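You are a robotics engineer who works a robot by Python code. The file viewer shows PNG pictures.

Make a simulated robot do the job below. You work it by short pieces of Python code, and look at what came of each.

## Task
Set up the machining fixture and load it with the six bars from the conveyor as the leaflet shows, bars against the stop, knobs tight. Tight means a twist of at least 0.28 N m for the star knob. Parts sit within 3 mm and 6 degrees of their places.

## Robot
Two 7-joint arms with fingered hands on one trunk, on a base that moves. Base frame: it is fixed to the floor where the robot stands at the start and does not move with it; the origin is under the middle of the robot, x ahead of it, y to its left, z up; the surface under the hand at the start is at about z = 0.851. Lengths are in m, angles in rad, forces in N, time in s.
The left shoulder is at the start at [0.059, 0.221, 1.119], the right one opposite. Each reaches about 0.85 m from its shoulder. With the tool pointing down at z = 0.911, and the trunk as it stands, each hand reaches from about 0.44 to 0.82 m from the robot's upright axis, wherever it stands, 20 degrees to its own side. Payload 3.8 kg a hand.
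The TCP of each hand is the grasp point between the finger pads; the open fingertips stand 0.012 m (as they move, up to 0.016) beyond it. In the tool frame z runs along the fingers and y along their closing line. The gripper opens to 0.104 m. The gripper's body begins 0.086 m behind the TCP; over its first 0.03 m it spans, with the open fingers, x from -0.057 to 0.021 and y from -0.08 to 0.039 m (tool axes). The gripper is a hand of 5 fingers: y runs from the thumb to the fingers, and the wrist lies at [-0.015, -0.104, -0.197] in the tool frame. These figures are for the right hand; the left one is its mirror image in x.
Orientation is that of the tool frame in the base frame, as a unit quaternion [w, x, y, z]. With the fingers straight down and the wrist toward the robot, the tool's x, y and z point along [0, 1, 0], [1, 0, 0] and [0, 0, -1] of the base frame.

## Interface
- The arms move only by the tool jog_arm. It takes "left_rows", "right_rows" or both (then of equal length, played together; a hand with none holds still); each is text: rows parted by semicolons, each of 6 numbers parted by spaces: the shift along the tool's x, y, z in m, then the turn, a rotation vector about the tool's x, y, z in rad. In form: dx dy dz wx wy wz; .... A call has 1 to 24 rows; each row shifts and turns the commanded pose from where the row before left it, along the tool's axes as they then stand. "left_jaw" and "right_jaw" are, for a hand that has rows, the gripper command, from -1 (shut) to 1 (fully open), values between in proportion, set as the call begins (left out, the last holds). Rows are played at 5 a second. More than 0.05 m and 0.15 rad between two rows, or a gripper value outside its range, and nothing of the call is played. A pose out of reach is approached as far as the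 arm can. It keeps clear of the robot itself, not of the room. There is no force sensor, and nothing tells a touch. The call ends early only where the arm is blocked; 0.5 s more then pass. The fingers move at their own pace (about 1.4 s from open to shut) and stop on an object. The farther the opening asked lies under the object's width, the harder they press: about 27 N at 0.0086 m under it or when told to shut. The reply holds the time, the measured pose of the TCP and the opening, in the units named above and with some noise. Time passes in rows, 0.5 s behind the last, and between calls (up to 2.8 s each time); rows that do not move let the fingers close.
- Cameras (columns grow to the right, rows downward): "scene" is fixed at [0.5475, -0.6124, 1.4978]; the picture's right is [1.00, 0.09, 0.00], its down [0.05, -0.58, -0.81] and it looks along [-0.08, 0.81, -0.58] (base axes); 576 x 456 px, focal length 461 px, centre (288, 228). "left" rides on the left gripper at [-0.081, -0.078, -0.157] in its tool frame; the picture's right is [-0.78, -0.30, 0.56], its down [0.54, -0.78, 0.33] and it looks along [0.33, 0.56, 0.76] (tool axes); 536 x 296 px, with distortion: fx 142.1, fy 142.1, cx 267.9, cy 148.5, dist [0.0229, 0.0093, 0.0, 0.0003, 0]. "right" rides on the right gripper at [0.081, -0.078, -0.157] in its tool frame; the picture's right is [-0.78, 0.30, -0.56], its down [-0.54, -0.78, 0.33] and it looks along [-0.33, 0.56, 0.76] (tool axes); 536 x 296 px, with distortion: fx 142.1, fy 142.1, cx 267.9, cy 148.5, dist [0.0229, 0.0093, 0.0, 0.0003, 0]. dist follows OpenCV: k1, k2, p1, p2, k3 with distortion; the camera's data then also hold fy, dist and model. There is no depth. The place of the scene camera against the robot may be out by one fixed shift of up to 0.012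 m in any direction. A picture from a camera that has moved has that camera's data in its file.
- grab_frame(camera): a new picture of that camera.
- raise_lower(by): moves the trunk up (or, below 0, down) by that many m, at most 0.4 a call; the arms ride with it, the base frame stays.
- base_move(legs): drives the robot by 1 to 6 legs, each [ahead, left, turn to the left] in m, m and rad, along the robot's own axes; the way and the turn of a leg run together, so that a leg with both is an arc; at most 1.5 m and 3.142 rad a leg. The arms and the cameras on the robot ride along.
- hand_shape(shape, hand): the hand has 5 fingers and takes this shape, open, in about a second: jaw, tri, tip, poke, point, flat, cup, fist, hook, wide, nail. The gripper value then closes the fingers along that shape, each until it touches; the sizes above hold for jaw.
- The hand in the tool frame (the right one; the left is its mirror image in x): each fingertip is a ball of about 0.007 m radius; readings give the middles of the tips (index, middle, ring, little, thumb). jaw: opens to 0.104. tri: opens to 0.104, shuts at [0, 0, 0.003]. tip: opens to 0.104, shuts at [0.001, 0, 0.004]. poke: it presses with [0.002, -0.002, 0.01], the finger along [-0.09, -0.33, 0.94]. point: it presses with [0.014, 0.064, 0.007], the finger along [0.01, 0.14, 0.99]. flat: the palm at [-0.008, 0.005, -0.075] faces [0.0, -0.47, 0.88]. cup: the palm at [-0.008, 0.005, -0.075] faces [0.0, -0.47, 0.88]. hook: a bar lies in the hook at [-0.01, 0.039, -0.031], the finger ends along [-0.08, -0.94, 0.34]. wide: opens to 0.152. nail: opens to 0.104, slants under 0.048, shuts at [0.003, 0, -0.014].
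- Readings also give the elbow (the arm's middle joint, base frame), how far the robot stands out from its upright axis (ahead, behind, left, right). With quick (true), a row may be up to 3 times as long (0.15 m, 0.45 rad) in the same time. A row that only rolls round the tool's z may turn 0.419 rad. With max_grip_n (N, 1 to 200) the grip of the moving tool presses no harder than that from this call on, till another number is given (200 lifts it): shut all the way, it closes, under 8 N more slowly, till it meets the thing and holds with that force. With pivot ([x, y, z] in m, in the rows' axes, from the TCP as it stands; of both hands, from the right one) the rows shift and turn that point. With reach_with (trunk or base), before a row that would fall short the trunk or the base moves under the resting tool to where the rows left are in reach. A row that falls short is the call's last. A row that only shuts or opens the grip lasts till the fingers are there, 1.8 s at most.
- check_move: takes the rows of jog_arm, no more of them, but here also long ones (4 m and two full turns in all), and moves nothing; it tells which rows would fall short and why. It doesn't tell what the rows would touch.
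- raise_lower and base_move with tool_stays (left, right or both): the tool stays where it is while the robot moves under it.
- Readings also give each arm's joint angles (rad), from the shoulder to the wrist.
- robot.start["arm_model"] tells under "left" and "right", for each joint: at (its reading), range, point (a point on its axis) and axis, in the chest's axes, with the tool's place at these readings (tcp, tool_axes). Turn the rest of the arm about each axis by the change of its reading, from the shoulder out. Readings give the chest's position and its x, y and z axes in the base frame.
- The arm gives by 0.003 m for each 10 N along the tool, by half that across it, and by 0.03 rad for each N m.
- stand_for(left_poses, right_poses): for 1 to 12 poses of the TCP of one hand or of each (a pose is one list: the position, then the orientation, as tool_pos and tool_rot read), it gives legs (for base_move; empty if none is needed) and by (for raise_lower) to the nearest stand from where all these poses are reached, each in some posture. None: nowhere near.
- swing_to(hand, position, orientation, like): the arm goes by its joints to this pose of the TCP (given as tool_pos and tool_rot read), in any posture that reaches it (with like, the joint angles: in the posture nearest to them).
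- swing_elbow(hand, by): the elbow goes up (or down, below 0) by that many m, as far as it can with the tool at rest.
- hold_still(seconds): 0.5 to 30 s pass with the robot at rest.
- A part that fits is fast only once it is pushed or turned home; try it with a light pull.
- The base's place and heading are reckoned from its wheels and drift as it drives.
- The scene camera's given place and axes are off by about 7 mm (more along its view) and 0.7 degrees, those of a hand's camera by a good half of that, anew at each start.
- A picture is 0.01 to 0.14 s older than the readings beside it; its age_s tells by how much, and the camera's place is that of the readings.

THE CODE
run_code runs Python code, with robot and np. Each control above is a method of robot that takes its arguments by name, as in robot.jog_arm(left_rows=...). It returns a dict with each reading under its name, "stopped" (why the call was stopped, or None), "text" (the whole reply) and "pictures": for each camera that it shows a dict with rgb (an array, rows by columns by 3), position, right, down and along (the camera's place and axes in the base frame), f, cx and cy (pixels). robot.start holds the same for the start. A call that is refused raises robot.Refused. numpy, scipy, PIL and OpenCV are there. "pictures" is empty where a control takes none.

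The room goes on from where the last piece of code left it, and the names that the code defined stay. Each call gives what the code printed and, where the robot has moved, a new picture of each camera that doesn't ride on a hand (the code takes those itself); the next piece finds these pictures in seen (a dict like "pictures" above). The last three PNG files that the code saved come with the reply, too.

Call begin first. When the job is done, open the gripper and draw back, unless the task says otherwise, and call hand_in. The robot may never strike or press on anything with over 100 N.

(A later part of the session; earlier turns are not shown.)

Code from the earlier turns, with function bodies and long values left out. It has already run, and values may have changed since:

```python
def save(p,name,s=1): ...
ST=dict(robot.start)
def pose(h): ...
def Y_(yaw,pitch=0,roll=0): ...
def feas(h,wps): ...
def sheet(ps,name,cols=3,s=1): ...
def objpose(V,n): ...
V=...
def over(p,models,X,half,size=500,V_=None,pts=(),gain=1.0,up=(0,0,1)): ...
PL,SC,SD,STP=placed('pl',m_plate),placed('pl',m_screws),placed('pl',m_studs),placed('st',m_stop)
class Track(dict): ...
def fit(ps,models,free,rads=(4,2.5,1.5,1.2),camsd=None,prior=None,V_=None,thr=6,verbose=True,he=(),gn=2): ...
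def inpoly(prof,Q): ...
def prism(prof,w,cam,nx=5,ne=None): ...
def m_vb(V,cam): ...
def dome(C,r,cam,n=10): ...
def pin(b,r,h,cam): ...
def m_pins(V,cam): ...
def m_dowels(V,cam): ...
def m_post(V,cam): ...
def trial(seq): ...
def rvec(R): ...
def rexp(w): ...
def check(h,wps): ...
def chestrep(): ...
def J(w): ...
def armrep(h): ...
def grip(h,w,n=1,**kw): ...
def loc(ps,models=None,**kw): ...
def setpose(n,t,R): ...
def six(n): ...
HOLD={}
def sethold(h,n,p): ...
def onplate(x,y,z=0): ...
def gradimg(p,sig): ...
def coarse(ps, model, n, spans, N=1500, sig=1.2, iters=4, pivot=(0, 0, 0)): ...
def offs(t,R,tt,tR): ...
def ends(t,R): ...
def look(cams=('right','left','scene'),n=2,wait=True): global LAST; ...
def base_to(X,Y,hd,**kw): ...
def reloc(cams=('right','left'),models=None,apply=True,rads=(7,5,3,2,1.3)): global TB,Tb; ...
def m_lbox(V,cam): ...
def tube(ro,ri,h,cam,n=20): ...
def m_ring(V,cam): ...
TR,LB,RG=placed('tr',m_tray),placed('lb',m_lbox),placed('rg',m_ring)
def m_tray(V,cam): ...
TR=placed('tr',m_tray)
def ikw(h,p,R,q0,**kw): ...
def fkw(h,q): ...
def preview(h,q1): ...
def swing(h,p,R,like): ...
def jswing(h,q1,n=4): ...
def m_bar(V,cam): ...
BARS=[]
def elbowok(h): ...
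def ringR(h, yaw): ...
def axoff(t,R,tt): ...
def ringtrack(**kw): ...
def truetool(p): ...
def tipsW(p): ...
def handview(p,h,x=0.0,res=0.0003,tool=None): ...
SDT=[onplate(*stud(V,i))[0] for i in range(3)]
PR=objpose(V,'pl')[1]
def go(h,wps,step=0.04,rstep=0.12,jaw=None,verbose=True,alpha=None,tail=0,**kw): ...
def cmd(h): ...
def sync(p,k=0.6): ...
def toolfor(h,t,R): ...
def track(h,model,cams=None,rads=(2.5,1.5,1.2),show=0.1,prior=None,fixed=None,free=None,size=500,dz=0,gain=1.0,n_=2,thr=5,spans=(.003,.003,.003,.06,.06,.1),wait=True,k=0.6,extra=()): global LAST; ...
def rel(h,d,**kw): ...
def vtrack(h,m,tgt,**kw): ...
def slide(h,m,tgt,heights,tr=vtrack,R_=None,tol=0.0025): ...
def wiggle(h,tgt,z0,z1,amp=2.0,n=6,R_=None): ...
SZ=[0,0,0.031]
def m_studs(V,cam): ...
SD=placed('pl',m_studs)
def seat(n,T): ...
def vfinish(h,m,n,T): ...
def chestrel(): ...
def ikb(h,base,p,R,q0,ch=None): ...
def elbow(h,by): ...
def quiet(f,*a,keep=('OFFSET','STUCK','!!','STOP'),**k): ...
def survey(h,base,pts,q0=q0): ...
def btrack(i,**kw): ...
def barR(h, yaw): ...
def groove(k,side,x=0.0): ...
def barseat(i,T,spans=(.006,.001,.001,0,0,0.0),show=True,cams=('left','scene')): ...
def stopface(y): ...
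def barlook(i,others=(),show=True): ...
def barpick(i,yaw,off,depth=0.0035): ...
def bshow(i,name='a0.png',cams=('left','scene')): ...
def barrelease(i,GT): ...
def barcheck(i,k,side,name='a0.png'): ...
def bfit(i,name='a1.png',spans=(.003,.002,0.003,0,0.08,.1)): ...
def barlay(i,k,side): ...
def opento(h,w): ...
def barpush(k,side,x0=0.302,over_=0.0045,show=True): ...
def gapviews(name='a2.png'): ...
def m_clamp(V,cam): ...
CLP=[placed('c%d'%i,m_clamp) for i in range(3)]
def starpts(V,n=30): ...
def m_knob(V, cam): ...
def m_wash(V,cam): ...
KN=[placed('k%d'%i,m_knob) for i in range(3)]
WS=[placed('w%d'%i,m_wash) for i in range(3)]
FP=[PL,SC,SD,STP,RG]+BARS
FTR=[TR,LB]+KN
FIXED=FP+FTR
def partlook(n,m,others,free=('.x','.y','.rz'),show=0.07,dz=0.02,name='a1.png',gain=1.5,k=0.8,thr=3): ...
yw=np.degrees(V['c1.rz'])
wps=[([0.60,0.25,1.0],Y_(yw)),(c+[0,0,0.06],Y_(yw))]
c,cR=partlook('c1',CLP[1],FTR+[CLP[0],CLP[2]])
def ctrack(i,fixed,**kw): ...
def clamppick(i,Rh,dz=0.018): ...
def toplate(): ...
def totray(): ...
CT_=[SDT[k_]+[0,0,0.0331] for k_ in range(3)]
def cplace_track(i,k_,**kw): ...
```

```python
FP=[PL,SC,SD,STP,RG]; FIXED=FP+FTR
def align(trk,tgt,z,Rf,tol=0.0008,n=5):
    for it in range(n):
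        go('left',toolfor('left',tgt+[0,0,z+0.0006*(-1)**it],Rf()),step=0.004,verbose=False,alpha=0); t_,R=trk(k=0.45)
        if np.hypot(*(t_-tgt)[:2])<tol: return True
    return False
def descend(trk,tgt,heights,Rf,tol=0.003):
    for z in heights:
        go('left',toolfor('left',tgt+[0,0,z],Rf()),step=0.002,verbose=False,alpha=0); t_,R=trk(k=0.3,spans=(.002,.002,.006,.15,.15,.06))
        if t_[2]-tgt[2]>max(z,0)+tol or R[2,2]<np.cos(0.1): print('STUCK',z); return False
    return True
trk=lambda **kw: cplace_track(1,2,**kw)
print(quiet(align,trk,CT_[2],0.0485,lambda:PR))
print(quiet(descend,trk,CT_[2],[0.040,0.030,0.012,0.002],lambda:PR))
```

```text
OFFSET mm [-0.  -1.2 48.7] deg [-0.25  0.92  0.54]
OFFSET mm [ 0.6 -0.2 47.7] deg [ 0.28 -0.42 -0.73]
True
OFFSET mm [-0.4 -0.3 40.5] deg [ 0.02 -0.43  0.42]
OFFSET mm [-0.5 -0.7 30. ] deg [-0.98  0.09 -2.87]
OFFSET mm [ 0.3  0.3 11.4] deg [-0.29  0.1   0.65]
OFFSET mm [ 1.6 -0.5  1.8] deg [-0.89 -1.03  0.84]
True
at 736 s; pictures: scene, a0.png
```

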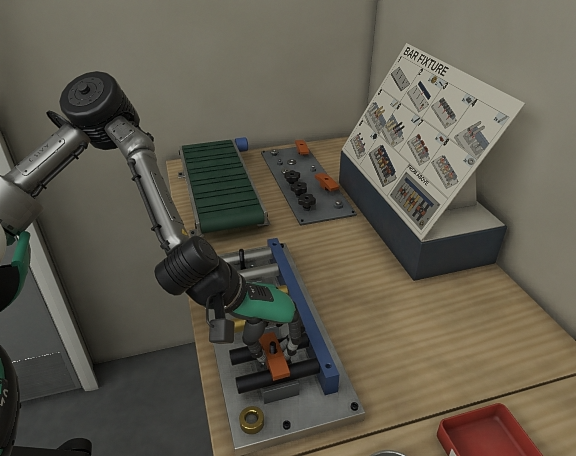

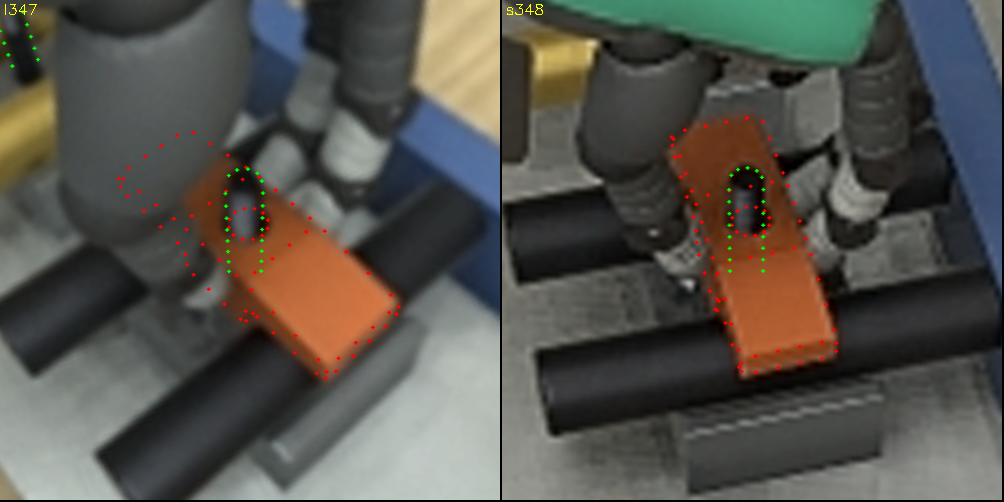

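```python
def clampfinish(i,k_):
    n='c%d'%i
    go('left',toolfor('left',CT_[k_]+[0,0,-0.0005],PR),step=0.002,verbose=False,alpha=0); cplace_track(i,k_,k=0,spans=None)
    grip('left',0.036); rel('left',[0,0,0.055],step=0.012)
    ps=look(('left','scene'),n=3); fit(ps,FP+[CLP[i]],six(n),rads=(2.5,1.5,1.2),camsd=(0.0015,0.002),thr=3.5); offs(*objpose(V,n),CT_[k_],PR); sync(ps[0])
    sheet([over(p,[CLP[i]],CT_[k_]+[0,0,0.015],0.07,gain=1.3) for p in ps],'a0.png',cols=2)
quiet(clampfinish,1,2); SZ[2]=0.058; FP=[PL,SC,SD,STP,RG,CLP[1]]; FIXED=FP+FTR
quiet(totray,keep=('reloc','!!','STOP'))
c,cR=objpose(V,'c0'); Rh=Y_(np.degrees(V['c0.rz']),13)
wps=[([0.60,0.22,1.0],Rh),(c+[-0.01,0,0.06],Rh)]
assert feas('left',wps+[(c+[0,0,0.017],Rh)])
opento('left',0.034)
for wp in wps: go('left',wp,step=0.03); armrep('left')
c,cR=partlook('c0',CLP[0],FTR+[CLP[2]],show=0.09,dz=0.04)
```

```text
OFFSET mm [ 1.  -0.7  2.4] deg [-0.34 -0.25  1.04]
OFFSET mm [-0.  -0.1  2.8] deg [0.93 0.55 1.19]
reloc [0.2 0.6 0. ] 0.03
l t=749 pos [0.5986 0.2176 0.9993] err [-1.4 -2.4 -0.7] rot [-0.2 -0.1  0. ] gap 0.0333 q [ 2.41  1.04 -2.09  1.85  1.1  -1.04  1.14]
  l elbow [0.185 0.4   1.175] wrist [0.451 0.207 1.169]
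l t=750 pos [0.6713 0.2419 0.9175] err [-0.5  2.3 -1. ] rot [-0.2 -0.2  0. ] gap 0.0334 q [ 2.23  0.88 -2.17  1.54  1.05 -0.78  1.16]
  l elbow [0.235 0.37  1.155] wrist [0.525 0.229 1.087]
edges 701 med px 0.14 inl 0.93 | c0.x=681.7(0.2) c0.y=239.5(0.2) c0.rz=11.0(0.5)
  true-cmd [-0.4  1.  -0.3] [-0.2 -0.1  0.1] gap 0.0334
at 750 s; pictures: scene, a0.png, a1.png
```

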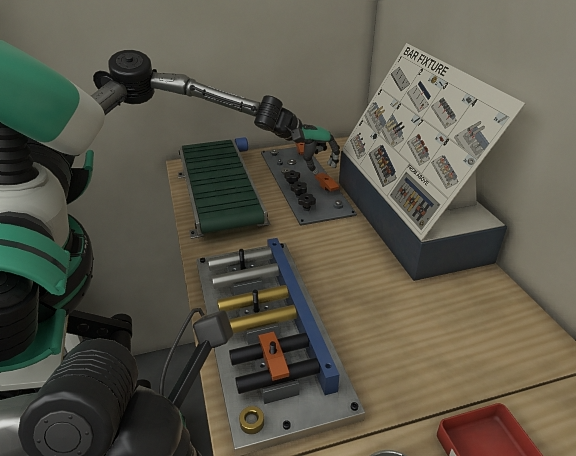

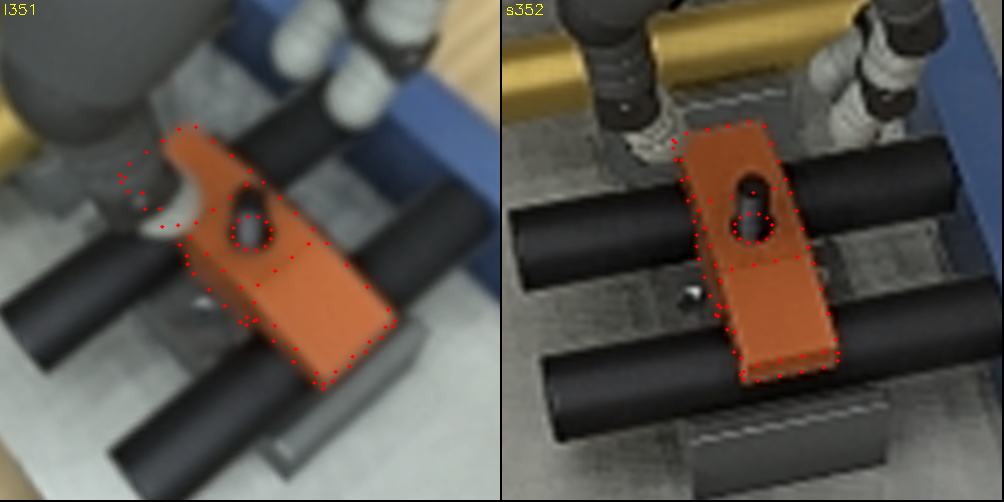

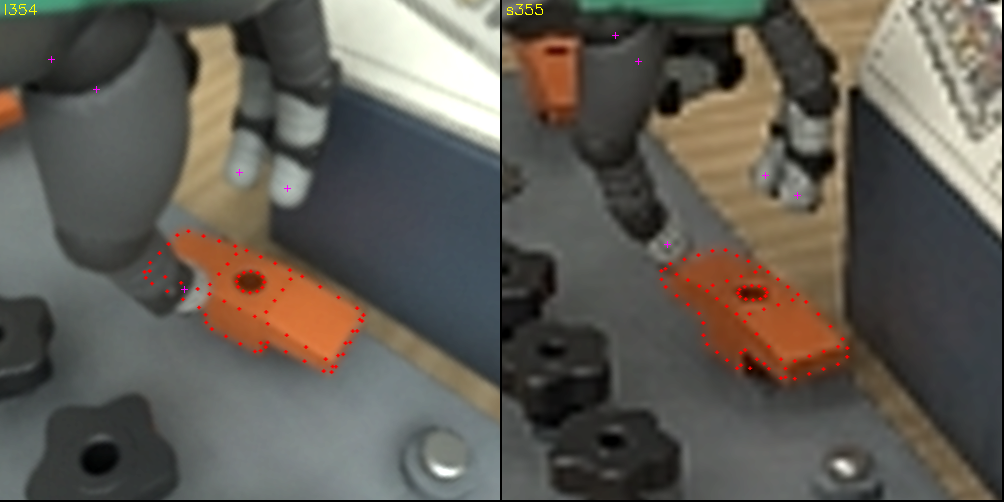

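```python
CT_=[SDT[k_]+[0,0,0.0357] for k_ in range(3)]
Rh=Y_(np.degrees(V['c0.rz']),16)
go('left',(c+[-0.003,0,0.055],Rh),step=0.01)
t_,R=clamppick(0,Rh,dz=0.0155)
```

```text
l t=751 pos [0.68   0.2388 0.9134] err [ 1.4 -0.6 -0.1] rot [ 0.2  0.5 -0. ] gap 0.0334 q [ 2.2   0.87 -2.17  1.54  0.97 -0.77  1.23]
l t=753 pos [0.6792 0.2395 0.8755] err [-1.4  0.2  2.1] rot [ 0.2  0.5 -0. ] gap 0.0341 q [ 2.12  0.86 -2.16  1.52  0.86 -0.73  1.31]
  l elbow [0.246 0.366 1.134] wrist [0.527 0.224 1.037]
 grip 0.0198 [[-0.0087, 0.0168, 0.005], [0.0098, 0.0181, 0.0035], [0.0253, -0.0077, -0.0604], [0.0368, -0.0065, -0.066], [0.0, -0.0184, 0.0039]]
 grip 0.0196 [[-0.0091, 0.0157, 0.0047], [0.0098, 0.0181, 0.0035], [0.025, -0.0058, -0.0636], [0.0359, -0.0061, -0.0701], [0.0, -0.0184, 0.0039]]
l t=756 pos [0.6803 0.2404 0.8993] err [-0.2  1.2  0.9] rot [ 0.2  0.5 -0. ] gap 0.0187 q [ 2.18  0.86 -2.18  1.53  0.94 -0.75  1.26]
[[-0.0091, 0.0157, 0.0047], [0.0088, 0.0169, 0.0044], [0.0248, -0.0033, -0.0656], [0.0369, -0.0048, -0.0697], [0.0, -0.0184, 0.0039]]
edges 572 med px 0.13 inl 0.91 | c0.x=683.2(0.5) c0.y=240.2(0.4) c0.z=882.2(0.4) c0.rx=0.8(0.6) c0.ry=-4.3(0.9) c0.rz=9.4(0.6)
  hold [-0.2 -2.7 17. ] [11.3  0.4  1.6]
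  true-cmd [0.7 0.8 0.9] [ 0.1  0.4 -0.1] gap 0.0187
at 757 s; pictures: scene, a0.png
```

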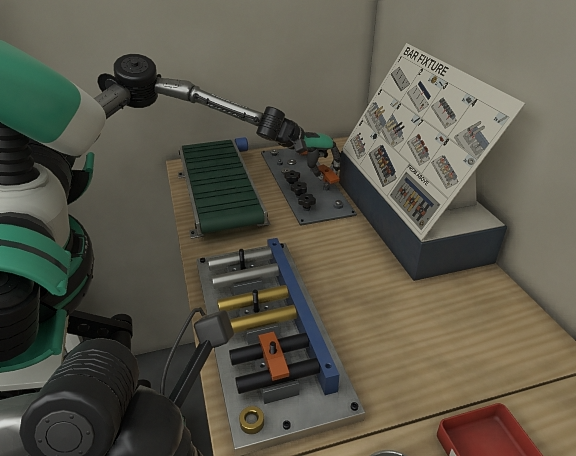

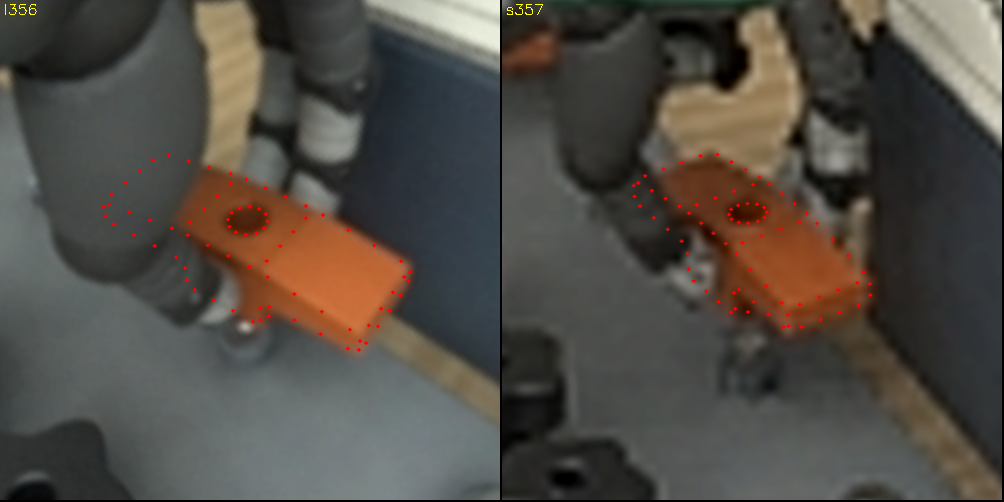

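```python
rel('left',[-0.025,0,0.03],step=0.012)
quiet(toplate,keep=('reloc','!!','STOP'))
go('left',[toolfor('left',CT_[1]+[0,0,0.085],PR),toolfor('left',CT_[1]+[0,0,0.06],PR)],step=0.03); armrep('left')
t_,R=cplace_track(0,1,spans=(.003,.003,.004,.12,.22,.1))
go('left',toolfor('left',CT_[1]+[0,0,0.05],PR),step=0.005); t_,R=cplace_track(0,1)
trk=lambda **kw: cplace_track(0,1,**kw)
ok=quiet(align,trk,CT_[1],0.046,lambda:PR); print(ok)
if ok: ok=quiet(descend,trk,CT_[1],[0.0375,0.027,0.010],lambda:PR); print(ok)
```

```text
l t=758 pos [0.6568 0.2375 0.9308] err [ 0.8 -2.2  1.9] rot [ 0.1  0.1 -0. ] gap 0.0186 q [ 2.26  0.94 -2.16  1.66  0.96 -0.83  1.22]
reloc [-0.6  1.2  0. ] 0.01
l t=766 pos [ 0.3885 -0.1892  0.9776] err [-0.2 -1.9  1.9] rot [ 0.1  0.3 -0. ] gap 0.0191 q [ 2.48  1.12 -2.05  2.37  1.06 -1.22  1.38]
  l elbow [0.092 0.112 1.17 ] wrist [ 0.248 -0.177  1.15 ]
edges 813 med px 0.17 inl 0.80 | c0.x=389.1(0.3) c0.y=-191.2(0.3) c0.z=959.8(0.3) c0.rx=-0.7(0.5) c0.ry=-1.7(0.7) c0.rz=1.6(0.3)
  hold [-0.6 -2.4 16. ] [ 9.2 -0.3 -0.4]
  true-cmd [-0.1 -2.4 -0.5] [ 0.1  0.3 -0.1] gap 0.0191
OFFSET mm [-0.2 -3.5 61.3] deg [-0.67 -1.73  1.82]
l t=768 pos [ 0.3863 -0.1874  0.964 ] err [-2.9 -0.3 -0.7] rot [ 0.2 -0.5  0.1] gap 0.0186 q [ 2.49  1.13 -2.09  2.37  1.07 -1.19  1.34]
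edges 778 med px 0.16 inl 0.80 | c0.x=387.6(0.4) c0.y=-186.6(0.3) c0.z=947.3(0.3) c0.rx=0.5(0.5) c0.ry=-1.0(0.9) c0.rz=-2.1(0.3)
  hold [ 0.2 -2.3 16. ] [ 8.4 -0.3  1.6]
  true-cmd [-2.   0.1 -1.2] [ 0.3 -0.3  0.1] gap 0.0186
OFFSET mm [-1.8  1.1 48.8] deg [ 0.46 -1.03 -1.95]
OFFSET mm [-0.7 -1.4 46.9] deg [-0.76  0.28  0.33]
OFFSET mm [-0.1 -0.  45.8] deg [-0.22  0.22 -0.04]
True
OFFSET mm [ 0.6 -0.4 37.1] deg [-0.13  0.33 -2.  ]
OFFSET mm [ 0.9 -0.1 26. ] deg [ 0.6  -0.79  0.75]
OFFSET mm [ 1.8 -0.1 10.1] deg [ 0.04 -2.07  0.85]
True
at 778 s; pictures: scene, a0.png
```

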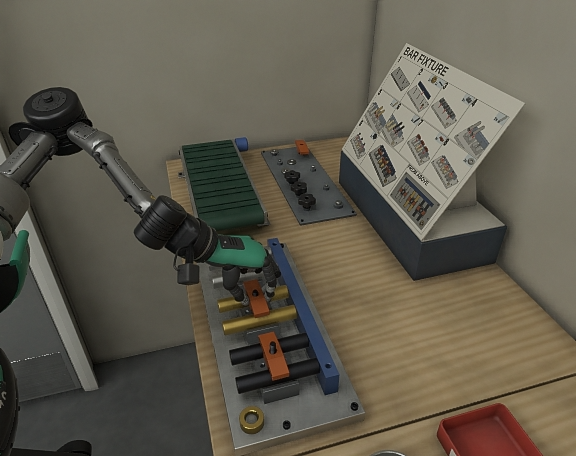

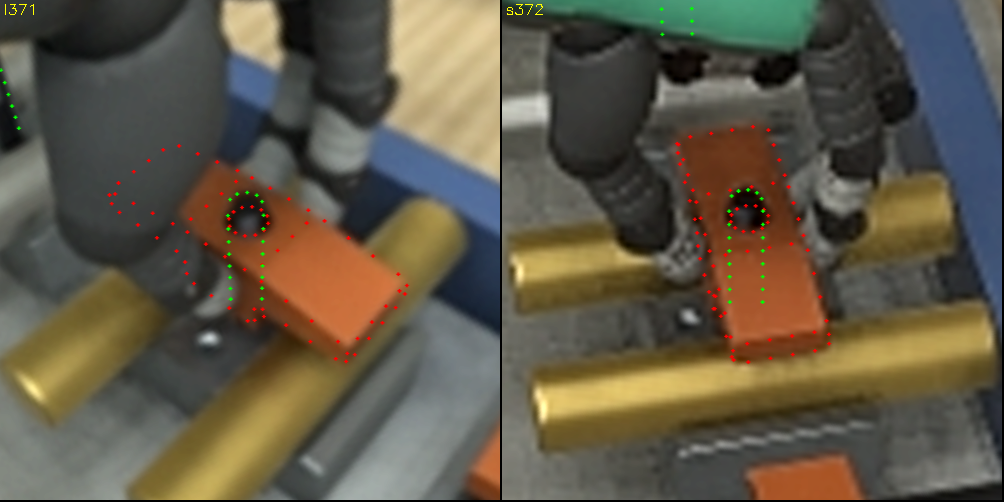

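```python
quiet(clampfinish,0,1); SZ[1]=0.058; FP=[PL,SC,SD,STP,RG,CLP[1],CLP[0]]; FIXED=FP+FTR
quiet(totray,keep=('reloc','!!','STOP'))
c,cR=objpose(V,'c2'); Rh=Y_(np.degrees(V['c2.rz']),5,12)
wps=[([0.60,0.33,1.0],Rh),(c+[-0.01,-0.01,0.09],Rh),(c+[0,0,0.055],Rh)]
assert feas('left',wps+[(c+[0,0,0.017],Rh)])
opento('left',0.036)
for wp in wps: go('left',wp,step=0.03); armrep('left')
c,cR=partlook('c2',CLP[2],FTR,show=0.12,dz=0.04); print(ST['stands out'])
```

```text
OFFSET mm [0.8 1.1 0.5] deg [1.52 0.2  1.48]
OFFSET mm [ 0.7  1.1 -0.4] deg [0.33 0.38 1.48]
reloc [0.8 2.2 0. ] 0.12
l t=791 pos [0.6016 0.3294 1.0005] err [ 1.6 -0.6  0.5] rot [ 0.   0.1 -0.3] gap 0.0363 q [ 2.4   1.16 -2.06  1.6   1.38 -1.    0.33]
  l elbow [0.166 0.411 1.154] wrist [0.479 0.315 1.187]
l t=793 pos [0.672  0.4489 0.9477] err [-1.3 -2.6  0.3] rot [-0.   0.1 -0.3] gap 0.0363 q [ 2.11  0.97 -1.99  0.92  1.75 -0.8  -0.23]
  l elbow [0.223 0.38  1.13 ] wrist [0.548 0.437 1.133]
l t=794 pos [0.6865 0.4626 0.9129] err [3.2 1.  0.5] rot [-0.1 -0.1  0.3] gap 0.0363 q [ 1.99  0.91 -1.94  0.79  1.81 -0.75 -0.31]
  l elbow [0.24  0.369 1.111] wrist [0.56  0.448 1.097]
edges 496 med px 0.12 inl 0.93 | c2.x=683.0(0.2) c2.y=461.0(0.3) c2.rz=-5.4(0.4)
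  true-cmd [1.1 0.3 0.6] [-0.1 -0.1  0.3] gap 0.0363
[0.773, 0.332, 0.574, 0.644]
at 794 s; pictures: scene, a0.png, a1.png
```

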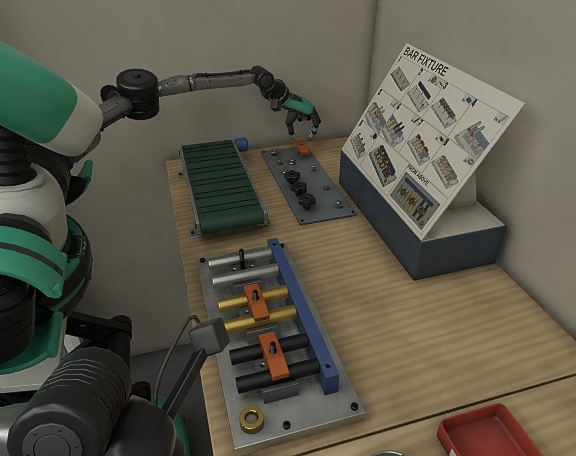

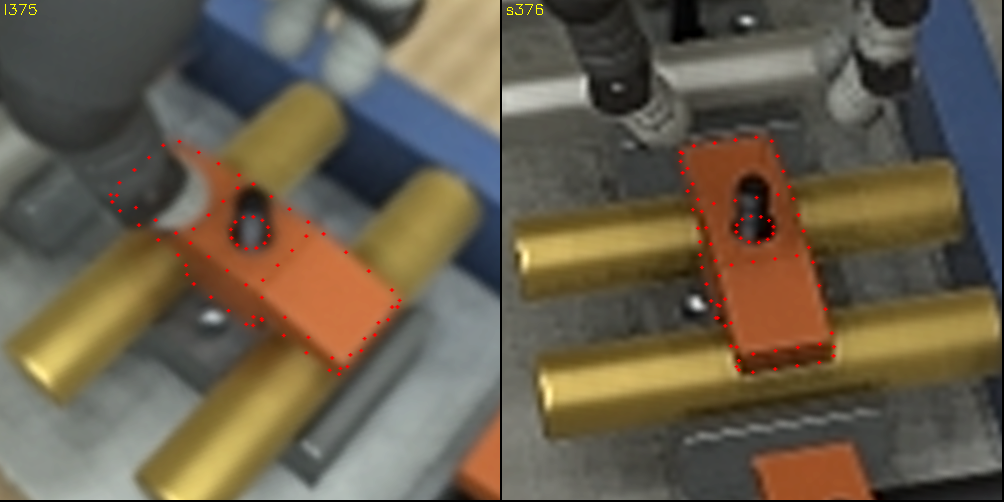

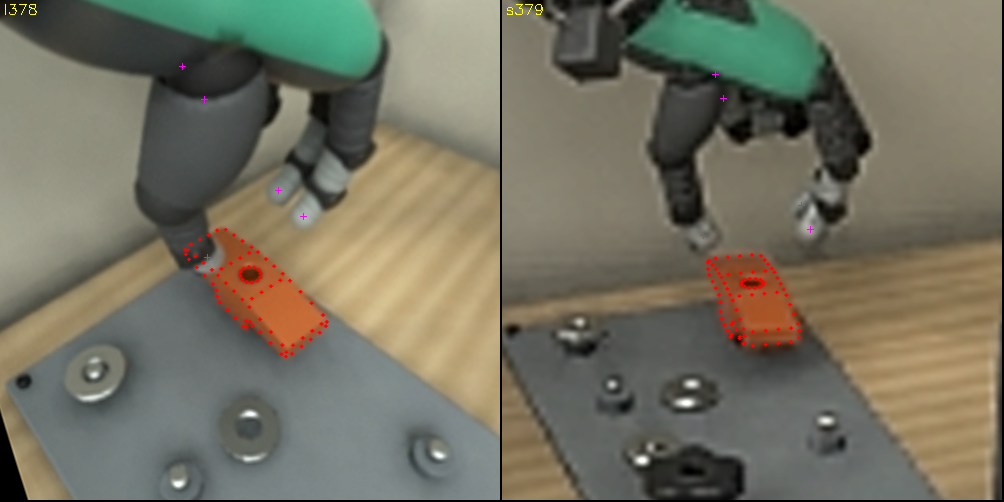

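```python
import inspect
print(c,pose('left'))
```

```text
[0.683  0.461  0.8574] (array([0.6865, 0.4626, 0.9129]), array([[ 0.0712,  0.9919,  0.1056],
       [ 0.9758, -0.0912,  0.199 ],
       [ 0.207 ,  0.0889, -0.9743]]))
at 794 s; pictures: none, as the robot has not moved
```

```python
t_,R=clamppick(2,Rh)
print(t_,R.round(3))
```

```text
l t=796 pos [0.6817 0.462  0.8754] err [-0.9  1.8 -0.5] rot [ 0.  -0.  -0.2] gap 0.0363 q [ 1.91  0.92 -1.92  0.79  1.82 -0.68 -0.33]
  l elbow [0.24  0.37  1.096] wrist [0.558 0.45  1.061]
 grip 0.0225 [[-0.0093, 0.0179, 0.0045], [0.0086, 0.0173, 0.0044], [0.0251, -0.0067, -0.0572], [0.0357, -0.0077, -0.0632], [0.0001, -0.0186, 0.003]]
 grip 0.0208 [[-0.0079, 0.018, 0.0039], [0.0091, 0.017, 0.0046], [0.0254, -0.0058, -0.0653], [0.0376, -0.0067, -0.07], [0.0001, -0.0186, 0.003]]
l t=799 pos [0.6815 0.4606 0.9005] err [-1.1  0.4 -0.4] rot [ 0.1 -0.1 -0.2] gap 0.0207 q [ 1.98  0.93 -1.97  0.81  1.83 -0.72 -0.32]
[[-0.0079, 0.018, 0.0039], [0.0091, 0.017, 0.0046], [0.025, -0.0039, -0.066], [0.0376, -0.0067, -0.07], [0.0001, -0.0186, 0.003]]
edges 469 med px 0.14 inl 0.92 | c2.x=683.8(0.5) c2.y=461.4(0.5) c2.z=882.6(0.4) c2.rx=1.1(0.6) c2.ry=-0.6(1.0) c2.rz=-4.7(0.5)
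  hold [-4.4  0.3 17.9] [  4.6 -10.8  -0.6]
  true-cmd [-0.6  2.   0. ] [-0.1 -0.1 -0.2] gap 0.0207
[0.6838 0.4614 0.8826] [[ 0.997  0.082 -0.013]
 [-0.082  0.996 -0.019]
 [ 0.011  0.02   1.   ]]
at 800 s; pictures: scene, a0.png
```

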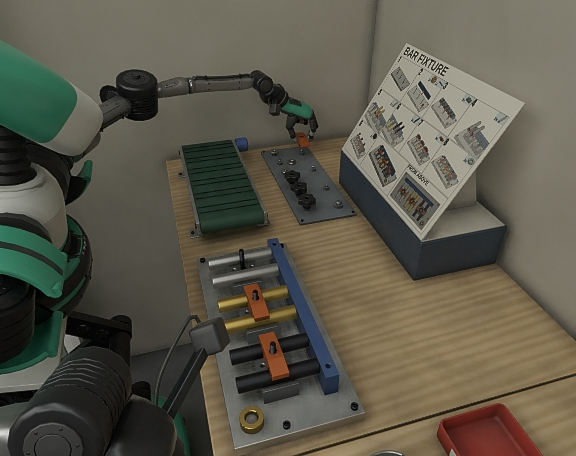

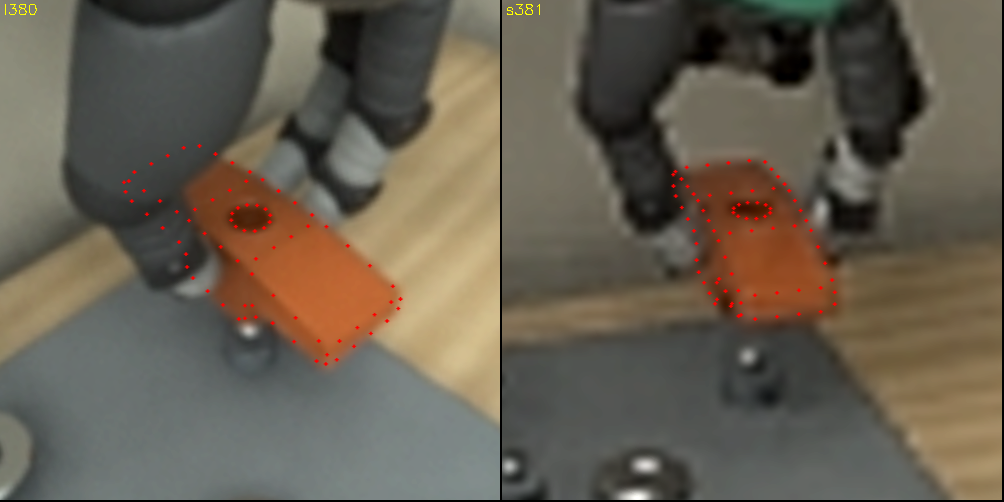

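```python
rel('left',[-0.025,-0.02,0.03])
quiet(toplate,keep=2)
go('left',[toolfor('left',CT_[0]+[0,0,0.085],PR),toolfor('left',CT_[0]+[0,0,0.06],PR)])
cplace_track(2,0,spans=(.003,.003,.004,.2,.15,.1))
```

```text
l t=802 pos [0.6547 0.4418 0.9321] err [-2.5  0.5  1.2] rot [-0.1 -0.   0.1] gap 0.0203 q [ 2.13  1.05 -2.02  1.08  1.66 -0.77 -0.12]
Traceback (most recent call last):
  File "code104", line 2, in <module>
    quiet(toplate,keep=2)
    ~~~~~^^^^^^^^^^^^^^^^
  File "code66", line 10, in quiet
    print('\n'.join(l for l in b.getvalue().split('\n') if any(x in l for x in keep)))
          ~~~~~~~~~^^^^^^^^^^^^^^^^^^^^^^^^^^^^^^^^^^^^^^^^^^^^^^^^^^^^^^^^^^^^^^^^^^
  File "code66", line 10, in <genexpr>
    print('\n'.join(l for l in b.getvalue().split('\n') if any(x in l for x in keep)))
                                                                               ^^^^
TypeError: 'int' object is not iterable
at 809 s; pictures: scene
```

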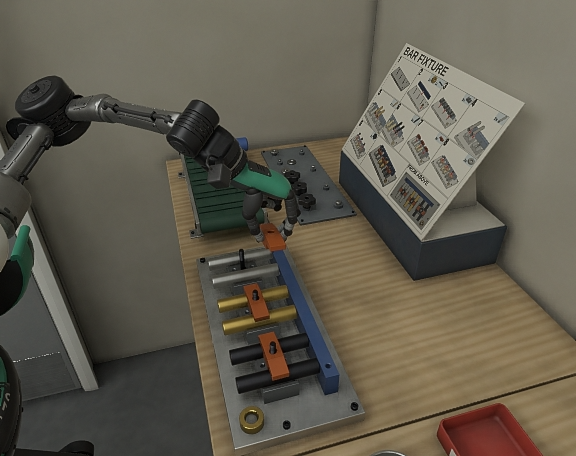

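```python
print(pose('left'),cmd('left')[0])
go('left',[toolfor('left',CT_[0]+[0,0,0.085],PR),toolfor('left',CT_[0]+[0,0,0.06],PR)])
cplace_track(2,0,spans=(.003,.003,.004,.2,.15,.1))
```

```text
(array([ 0.4304, -0.153 ,  1.0292]), array([[ 0.0042,  1.    ,  0.0011],
       [ 1.    , -0.0042,  0.0056],
       [ 0.0056,  0.001 , -1.    ]])) [ 0.4304 -0.153   1.0292]
l t=810 pos [ 0.3871 -0.0675  0.9758] err [-1.  -0.8 -1. ] rot [-0.1  0.  -0.1] gap 0.0208 q [ 2.5   1.42 -2.04  2.31  1.15 -1.33  0.84]
edges 819 med px 0.14 inl 0.84 | c2.x=385.7(0.3) c2.y=-69.4(0.4) c2.z=958.5(0.3) c2.rx=2.3(0.4) c2.ry=-2.0(0.8) c2.rz=1.0(0.3)
  hold [-4.6 -1.1 16.4] [ 2.7 -8.3 -2.1]
  true-cmd [-2.1 -1.  -0.9] [ 0.   0.1 -0.1] gap 0.0208
OFFSET mm [-4.  -1.8 60. ] deg [ 2.36 -2.01  1.23]
at 811 s; pictures: scene, a0.png
```

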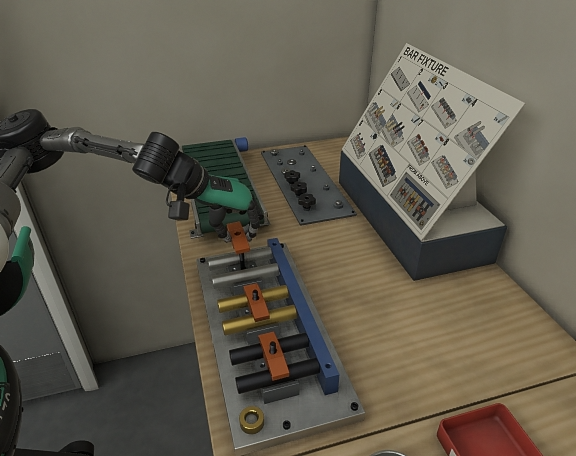

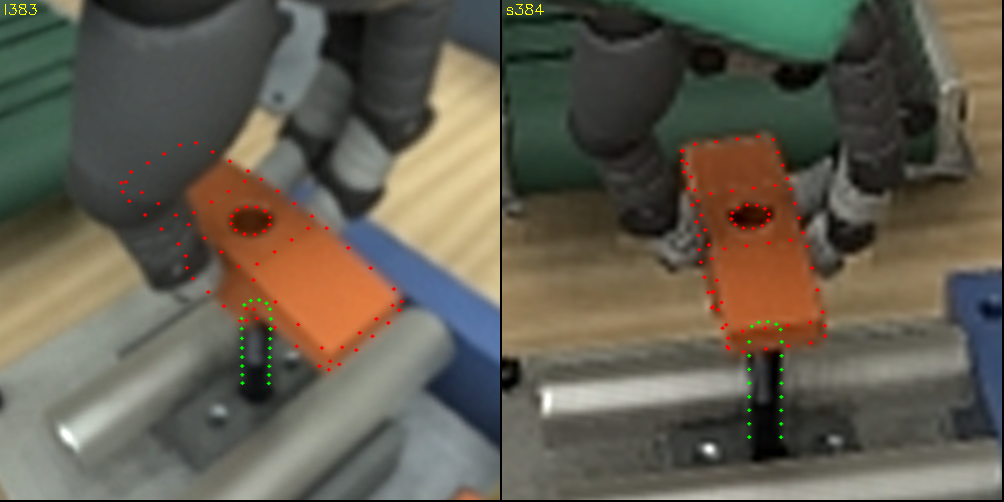

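```python
go('left',toolfor('left',CT_[0]+[0,0,0.05],PR),step=0.005)
trk=lambda **kw: cplace_track(2,0,**kw)
quiet(trk)
ok=quiet(align,trk,CT_[0],0.046,lambda:PR); print(ok)
if ok:
    ok=quiet(descend,trk,CT_[0],[0.0375,0.027,0.010],lambda:PR); print(ok)
```

```text
l t=812 pos [ 0.3907 -0.0657  0.9654] err [ 0.5 -0.3  0. ] rot [-0.1  0.  -0.1] gap 0.0209 q [ 2.48  1.42 -2.04  2.26  1.2  -1.28  0.79]
OFFSET mm [-0.1 -1.6 51.4] deg [-1.26  0.57 -1.92]
OFFSET mm [ 1.4  1.8 46.4] deg [ 0.73 -0.85  0.51]
OFFSET mm [ 1.   0.2 45.2] deg [ 0.21 -0.5   0.22]
OFFSET mm [-0.5 -1.3 47.3] deg [-0.75  0.06 -0.18]
OFFSET mm [-0.3  0.2 45.7] deg [ 0.04  0.13 -0.14]
True
OFFSET mm [-1.1 -0.3 37.9] deg [-0.92 -0.06 -1.46]
OFFSET mm [ 0.2  0.2 26.1] deg [0.59 0.28 2.26]
OFFSET mm [ 0.5 -0.1  9.5] deg [-1.27 -0.5  -1.63]
True
at 823 s; pictures: scene, a0.png
```

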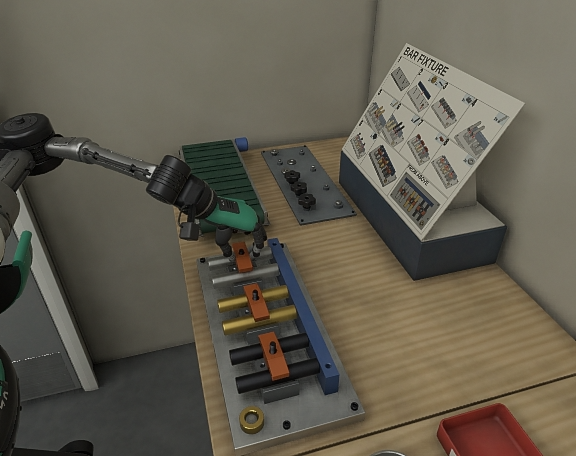

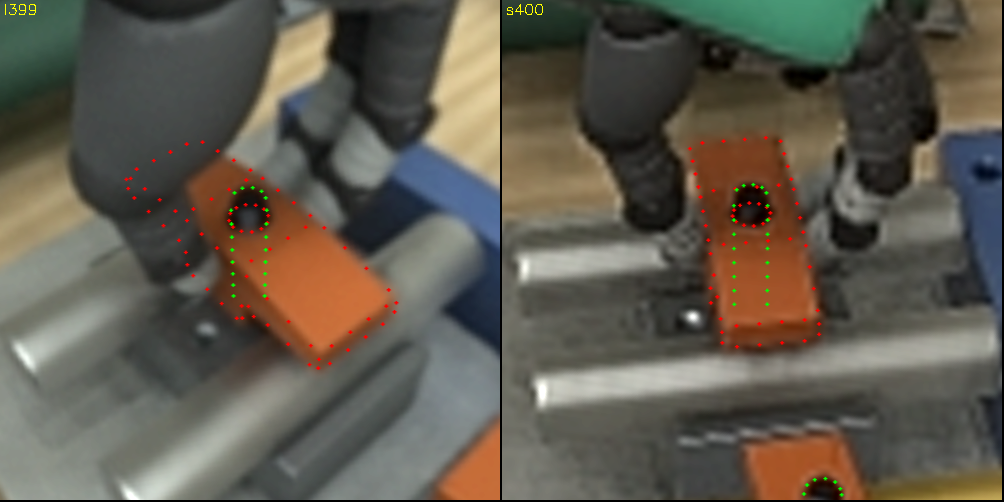

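```python
clampfinish(2,0)
SZ[0]=0.058
FP.append(CLP[2]); FIXED.append(CLP[2])
print(len(FP),len(FIXED))
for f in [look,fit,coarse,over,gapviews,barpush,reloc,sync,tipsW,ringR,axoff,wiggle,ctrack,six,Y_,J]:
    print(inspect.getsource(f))
```

```text
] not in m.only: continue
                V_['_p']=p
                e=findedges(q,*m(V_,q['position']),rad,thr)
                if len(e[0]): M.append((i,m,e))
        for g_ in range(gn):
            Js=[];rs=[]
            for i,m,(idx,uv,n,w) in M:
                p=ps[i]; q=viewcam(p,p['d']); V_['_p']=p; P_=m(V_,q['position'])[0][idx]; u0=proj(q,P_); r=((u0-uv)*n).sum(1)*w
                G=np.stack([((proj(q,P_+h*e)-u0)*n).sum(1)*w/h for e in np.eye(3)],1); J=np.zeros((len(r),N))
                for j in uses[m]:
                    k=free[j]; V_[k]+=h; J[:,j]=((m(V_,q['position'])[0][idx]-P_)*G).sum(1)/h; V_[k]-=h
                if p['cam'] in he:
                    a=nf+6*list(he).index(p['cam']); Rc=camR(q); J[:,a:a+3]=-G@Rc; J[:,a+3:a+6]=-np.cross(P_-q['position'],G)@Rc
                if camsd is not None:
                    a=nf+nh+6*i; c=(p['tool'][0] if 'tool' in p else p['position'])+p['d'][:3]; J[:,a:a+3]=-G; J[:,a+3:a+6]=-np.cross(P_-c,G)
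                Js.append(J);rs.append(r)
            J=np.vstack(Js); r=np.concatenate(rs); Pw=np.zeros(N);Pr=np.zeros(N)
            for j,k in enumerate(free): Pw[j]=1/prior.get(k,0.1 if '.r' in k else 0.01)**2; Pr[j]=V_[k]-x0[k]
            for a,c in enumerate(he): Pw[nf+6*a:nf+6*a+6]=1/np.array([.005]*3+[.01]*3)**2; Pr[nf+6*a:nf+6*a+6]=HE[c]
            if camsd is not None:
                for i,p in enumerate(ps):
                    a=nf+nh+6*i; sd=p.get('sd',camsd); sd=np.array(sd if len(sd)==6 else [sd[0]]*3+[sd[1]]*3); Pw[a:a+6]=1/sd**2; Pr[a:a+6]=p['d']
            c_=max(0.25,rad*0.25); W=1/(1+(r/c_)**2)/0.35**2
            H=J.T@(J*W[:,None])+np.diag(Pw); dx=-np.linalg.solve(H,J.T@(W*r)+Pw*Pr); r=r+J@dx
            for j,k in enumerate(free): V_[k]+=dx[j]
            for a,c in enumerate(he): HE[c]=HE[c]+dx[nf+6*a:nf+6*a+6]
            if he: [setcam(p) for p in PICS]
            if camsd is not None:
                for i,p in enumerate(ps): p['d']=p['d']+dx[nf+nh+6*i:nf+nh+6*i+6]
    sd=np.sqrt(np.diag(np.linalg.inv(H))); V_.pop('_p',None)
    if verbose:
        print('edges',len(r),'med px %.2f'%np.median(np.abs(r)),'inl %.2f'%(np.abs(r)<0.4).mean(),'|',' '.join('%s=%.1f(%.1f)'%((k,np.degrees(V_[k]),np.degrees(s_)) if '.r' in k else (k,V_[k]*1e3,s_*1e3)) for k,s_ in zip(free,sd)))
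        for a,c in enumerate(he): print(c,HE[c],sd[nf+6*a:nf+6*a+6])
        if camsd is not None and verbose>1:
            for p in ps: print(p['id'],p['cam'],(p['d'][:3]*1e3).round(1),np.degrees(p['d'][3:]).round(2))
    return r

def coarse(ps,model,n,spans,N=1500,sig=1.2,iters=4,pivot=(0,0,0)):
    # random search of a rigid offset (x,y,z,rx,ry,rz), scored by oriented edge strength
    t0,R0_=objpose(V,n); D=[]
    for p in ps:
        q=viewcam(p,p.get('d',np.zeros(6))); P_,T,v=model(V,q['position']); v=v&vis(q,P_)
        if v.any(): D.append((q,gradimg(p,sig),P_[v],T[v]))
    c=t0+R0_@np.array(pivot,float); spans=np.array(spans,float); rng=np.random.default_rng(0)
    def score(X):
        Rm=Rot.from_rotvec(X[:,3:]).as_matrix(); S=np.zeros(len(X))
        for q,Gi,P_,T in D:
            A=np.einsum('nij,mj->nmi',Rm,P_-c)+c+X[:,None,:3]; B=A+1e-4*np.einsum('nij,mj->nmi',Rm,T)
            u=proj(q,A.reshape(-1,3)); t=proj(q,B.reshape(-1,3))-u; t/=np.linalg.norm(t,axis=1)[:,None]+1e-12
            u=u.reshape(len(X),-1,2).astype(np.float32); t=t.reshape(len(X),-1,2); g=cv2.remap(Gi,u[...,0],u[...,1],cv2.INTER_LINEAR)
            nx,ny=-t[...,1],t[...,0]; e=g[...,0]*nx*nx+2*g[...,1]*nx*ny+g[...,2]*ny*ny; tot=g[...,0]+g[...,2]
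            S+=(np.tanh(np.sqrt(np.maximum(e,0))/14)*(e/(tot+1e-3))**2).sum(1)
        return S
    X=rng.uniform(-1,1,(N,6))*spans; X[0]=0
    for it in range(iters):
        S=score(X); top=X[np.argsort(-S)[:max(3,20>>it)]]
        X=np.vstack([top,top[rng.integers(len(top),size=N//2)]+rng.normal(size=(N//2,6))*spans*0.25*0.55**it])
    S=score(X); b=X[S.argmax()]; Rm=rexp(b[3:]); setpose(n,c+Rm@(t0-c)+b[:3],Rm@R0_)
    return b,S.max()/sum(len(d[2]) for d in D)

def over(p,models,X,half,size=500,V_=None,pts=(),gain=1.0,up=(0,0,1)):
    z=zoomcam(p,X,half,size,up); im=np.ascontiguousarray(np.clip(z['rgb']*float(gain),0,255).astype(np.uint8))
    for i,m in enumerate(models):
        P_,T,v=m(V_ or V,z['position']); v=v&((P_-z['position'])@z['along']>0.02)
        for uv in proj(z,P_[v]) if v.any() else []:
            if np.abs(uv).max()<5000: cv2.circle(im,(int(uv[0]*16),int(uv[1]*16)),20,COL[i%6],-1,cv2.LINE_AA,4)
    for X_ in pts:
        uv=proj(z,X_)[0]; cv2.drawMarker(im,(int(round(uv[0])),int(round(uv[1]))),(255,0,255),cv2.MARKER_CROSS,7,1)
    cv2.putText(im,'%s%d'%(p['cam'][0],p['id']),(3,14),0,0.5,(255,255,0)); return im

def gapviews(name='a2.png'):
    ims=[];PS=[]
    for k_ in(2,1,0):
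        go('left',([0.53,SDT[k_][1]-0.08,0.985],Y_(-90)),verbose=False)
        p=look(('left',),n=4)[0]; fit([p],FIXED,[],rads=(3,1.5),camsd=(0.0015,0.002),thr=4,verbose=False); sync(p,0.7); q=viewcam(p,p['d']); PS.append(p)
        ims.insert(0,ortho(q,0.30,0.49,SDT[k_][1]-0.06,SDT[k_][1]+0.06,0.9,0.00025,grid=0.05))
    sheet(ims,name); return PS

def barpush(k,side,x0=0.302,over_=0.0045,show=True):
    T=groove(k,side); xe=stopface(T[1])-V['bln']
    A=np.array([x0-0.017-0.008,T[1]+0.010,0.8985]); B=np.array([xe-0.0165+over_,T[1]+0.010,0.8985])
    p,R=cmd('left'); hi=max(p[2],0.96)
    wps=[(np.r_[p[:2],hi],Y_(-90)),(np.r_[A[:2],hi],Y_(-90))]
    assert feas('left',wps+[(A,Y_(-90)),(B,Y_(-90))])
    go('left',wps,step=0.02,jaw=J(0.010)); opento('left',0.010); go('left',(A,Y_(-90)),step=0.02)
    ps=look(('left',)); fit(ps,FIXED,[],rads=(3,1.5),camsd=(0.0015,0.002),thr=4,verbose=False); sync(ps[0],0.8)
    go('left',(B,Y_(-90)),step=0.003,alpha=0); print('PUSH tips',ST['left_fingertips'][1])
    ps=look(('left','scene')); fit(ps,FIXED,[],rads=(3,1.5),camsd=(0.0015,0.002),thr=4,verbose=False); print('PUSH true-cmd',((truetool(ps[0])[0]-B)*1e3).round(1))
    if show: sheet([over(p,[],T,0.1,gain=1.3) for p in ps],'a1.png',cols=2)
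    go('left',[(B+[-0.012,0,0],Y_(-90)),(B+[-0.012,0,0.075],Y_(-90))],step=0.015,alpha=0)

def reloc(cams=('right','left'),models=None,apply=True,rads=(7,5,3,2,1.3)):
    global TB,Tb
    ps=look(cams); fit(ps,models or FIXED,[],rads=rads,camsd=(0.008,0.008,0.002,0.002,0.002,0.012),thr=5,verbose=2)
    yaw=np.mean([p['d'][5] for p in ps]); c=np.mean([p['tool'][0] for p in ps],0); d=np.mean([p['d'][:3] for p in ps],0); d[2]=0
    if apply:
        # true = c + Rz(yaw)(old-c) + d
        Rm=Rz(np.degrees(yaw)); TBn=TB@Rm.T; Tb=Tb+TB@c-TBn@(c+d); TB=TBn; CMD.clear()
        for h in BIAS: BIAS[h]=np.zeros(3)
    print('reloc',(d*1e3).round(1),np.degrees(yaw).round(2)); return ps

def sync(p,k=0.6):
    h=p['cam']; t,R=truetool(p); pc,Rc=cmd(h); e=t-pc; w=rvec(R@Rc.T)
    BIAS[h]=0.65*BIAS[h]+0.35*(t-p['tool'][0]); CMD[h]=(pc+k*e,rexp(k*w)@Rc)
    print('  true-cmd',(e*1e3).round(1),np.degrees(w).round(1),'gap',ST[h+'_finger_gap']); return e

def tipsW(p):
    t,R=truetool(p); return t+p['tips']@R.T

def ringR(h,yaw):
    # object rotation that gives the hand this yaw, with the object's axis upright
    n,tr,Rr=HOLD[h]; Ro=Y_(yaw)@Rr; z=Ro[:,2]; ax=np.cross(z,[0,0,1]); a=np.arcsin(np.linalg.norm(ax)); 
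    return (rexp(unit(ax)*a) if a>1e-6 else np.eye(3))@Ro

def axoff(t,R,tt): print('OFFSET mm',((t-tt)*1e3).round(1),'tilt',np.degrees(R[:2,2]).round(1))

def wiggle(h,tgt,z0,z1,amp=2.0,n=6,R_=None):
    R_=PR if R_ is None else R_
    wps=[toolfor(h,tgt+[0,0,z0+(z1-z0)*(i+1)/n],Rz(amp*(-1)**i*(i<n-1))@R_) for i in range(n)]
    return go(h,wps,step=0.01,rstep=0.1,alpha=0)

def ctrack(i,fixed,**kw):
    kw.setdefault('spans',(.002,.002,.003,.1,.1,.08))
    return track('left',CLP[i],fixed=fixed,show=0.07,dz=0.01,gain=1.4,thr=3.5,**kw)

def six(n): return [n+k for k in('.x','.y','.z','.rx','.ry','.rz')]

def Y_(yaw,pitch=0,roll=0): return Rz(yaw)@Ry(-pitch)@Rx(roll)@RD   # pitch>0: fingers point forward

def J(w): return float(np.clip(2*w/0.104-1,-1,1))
at 829 s; pictures: scene, a0.png
```

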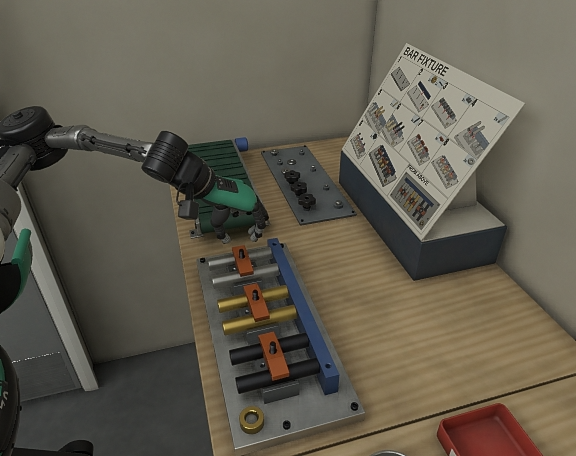

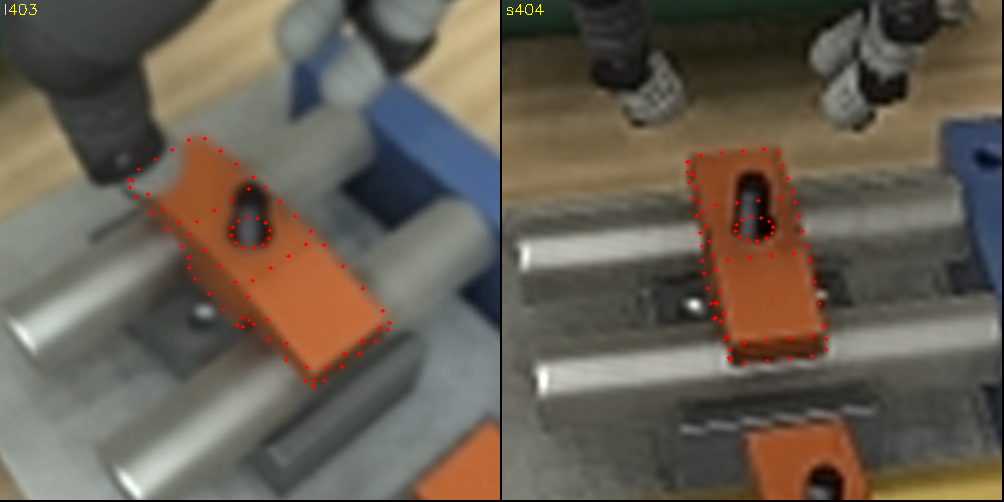

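```python
for i,k_ in((2,0),(0,1),(1,2)): offs(*objpose(V,'c%d'%i),CT_[k_],PR)
print({k:round(V[k],4) for k in V if k[0]=='w' or k[0]=='k'})
totray()
```

```text
OFFSET mm [ 0.8  0.6 -0.4] deg [-0.22 -0.57  0.24]
OFFSET mm [ 0.7  1.1 -0.4] deg [0.33 0.38 1.48]
OFFSET mm [-0.  -0.1  0.2] deg [0.93 0.55 1.19]
{'kr': np.float64(0.02), 'ka': np.float64(0.0026), 'kb': np.float64(0.0), 'kH': np.float64(0.0248), 'kt': np.float64(0.012), 'khr': np.float64(0.0052), 'kur': np.float64(0.0107), 'wo': np.float64(0.0137), 'wi': np.float64(0.0047), 'wh': np.float64(0.0027), 'k0.x': np.float64(0.6002), 'k0.y': np.float64(0.1615), 'k0.z': np.float64(0.8569), 'k0.rz': np.float64(0.6997), 'k1.x': np.float64(0.6002), 'k1.y': np.float64(0.2253), 'k1.z': np.float64(0.8571), 'k1.rz': np.float64(-0.9071), 'k2.x': np.float64(0.6005), 'k2.y': np.float64(0.2893), 'k2.z': np.float64(0.857), 'k2.rz': np.float64(-0.0034), 'w0.x': np.float64(0.6011), 'w0.y': np.float64(0.3541), 'w0.z': np.float64(0.8553), 'w1.x': np.float64(0.6366), 'w1.y': np.float64(0.415), 'w1.z': np.float64(0.8481), 'w2.x': np.float64(0.5997), 'w2.y': np.float64(0.4815), 'w2.z': np.float64(0.8587), 'k0.rx': 0.0, 'k0.ry': 0.0, 'w0.rx': 0.0, 'w0.ry': 0.0, 'w0.rz': 0.0, 'k1.rx': 0.0, 'k1.ry': 0.0, 'w1.rx': 0.0, 'w1.ry': 0.0, 'w1.rz': 0.0, 'k2.rx': 0.0, 'k2.ry': 0.0, 'w2.rx': 0.0, 'w2.ry': 0.0, 'w2.rz': 0.0}
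l t=830 pos [ 0.4311 -0.1381  1.0315] err [1.1 1.9 1.5] rot [0.3 0.2 0.1] gap 0.0372 q [ 2.46  1.11 -1.9   2.02  1.44 -1.3   0.92]
base [-0.0312 -0.0745 -0.3255] t 833.8
edges 260 med px 0.11 inl 0.89 | 
405 left [ 0.4 -0.8  0.1] [ 0.06  0.1  -0.08]
reloc [ 0.4 -0.8  0. ] -0.08
  l elbow [0.17  0.396 1.176] wrist [0.397 0.162 1.231]
at 834 s; pictures: scene
```

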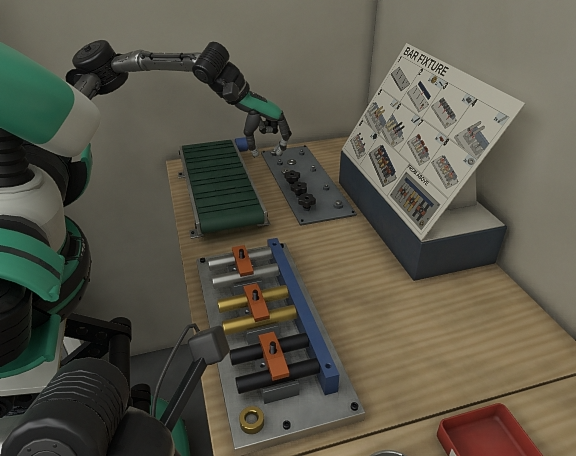

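```python
print(pose('left'))
wps=[([0.56,0.30,0.98],Y_(0)),([0.60,0.36,0.925],Y_(0))]
print(feas('left',wps))
go('left',wps)
ps=look(('left','scene'),n=4); fit(ps,FTR,[],rads=(3,1.5),camsd=(0.0015,0.002),thr=4); sync(ps[0],0.8)
ims=[]
for i in range(3):
    ims.append(over(ps[0],[],objpose(V,'w%d'%i)[0],0.035,gain=1.4,size=400))
for i in range(3):
    ims.append(over(ps[0],[WS[i]],objpose(V,'w%d'%i)[0],0.035,gain=1.4,size=400))
for i in range(3):
    ims.append(over(ps[1],[],objpose(V,'w%d'%i)[0],0.035,gain=1.4,size=400))
sheet(ims,'a0.png',cols=3)
save(ps[0]['rgb'],'a1.png') if False else None
```

```text
(array([0.4988, 0.1496, 1.0316]), array([[-0.0026,  1.    , -0.0039],
       [ 1.    ,  0.0027,  0.0022],
       [ 0.0022, -0.0039, -1.    ]]))
True
l t=836 pos [0.6007 0.359  0.9228] err [ 0.7 -1.  -2.2] rot [-0.2  0.   0.2] gap 0.0372 q [ 2.16  1.2  -1.96  1.42  1.56 -0.92  0.25]
edges 514 med px 0.14 inl 0.91 | 
  true-cmd [ 0.6 -1.1 -1.7] [-0.2 -0.1  0.1] gap 0.0372
at 837 s; pictures: scene, a0.png
```

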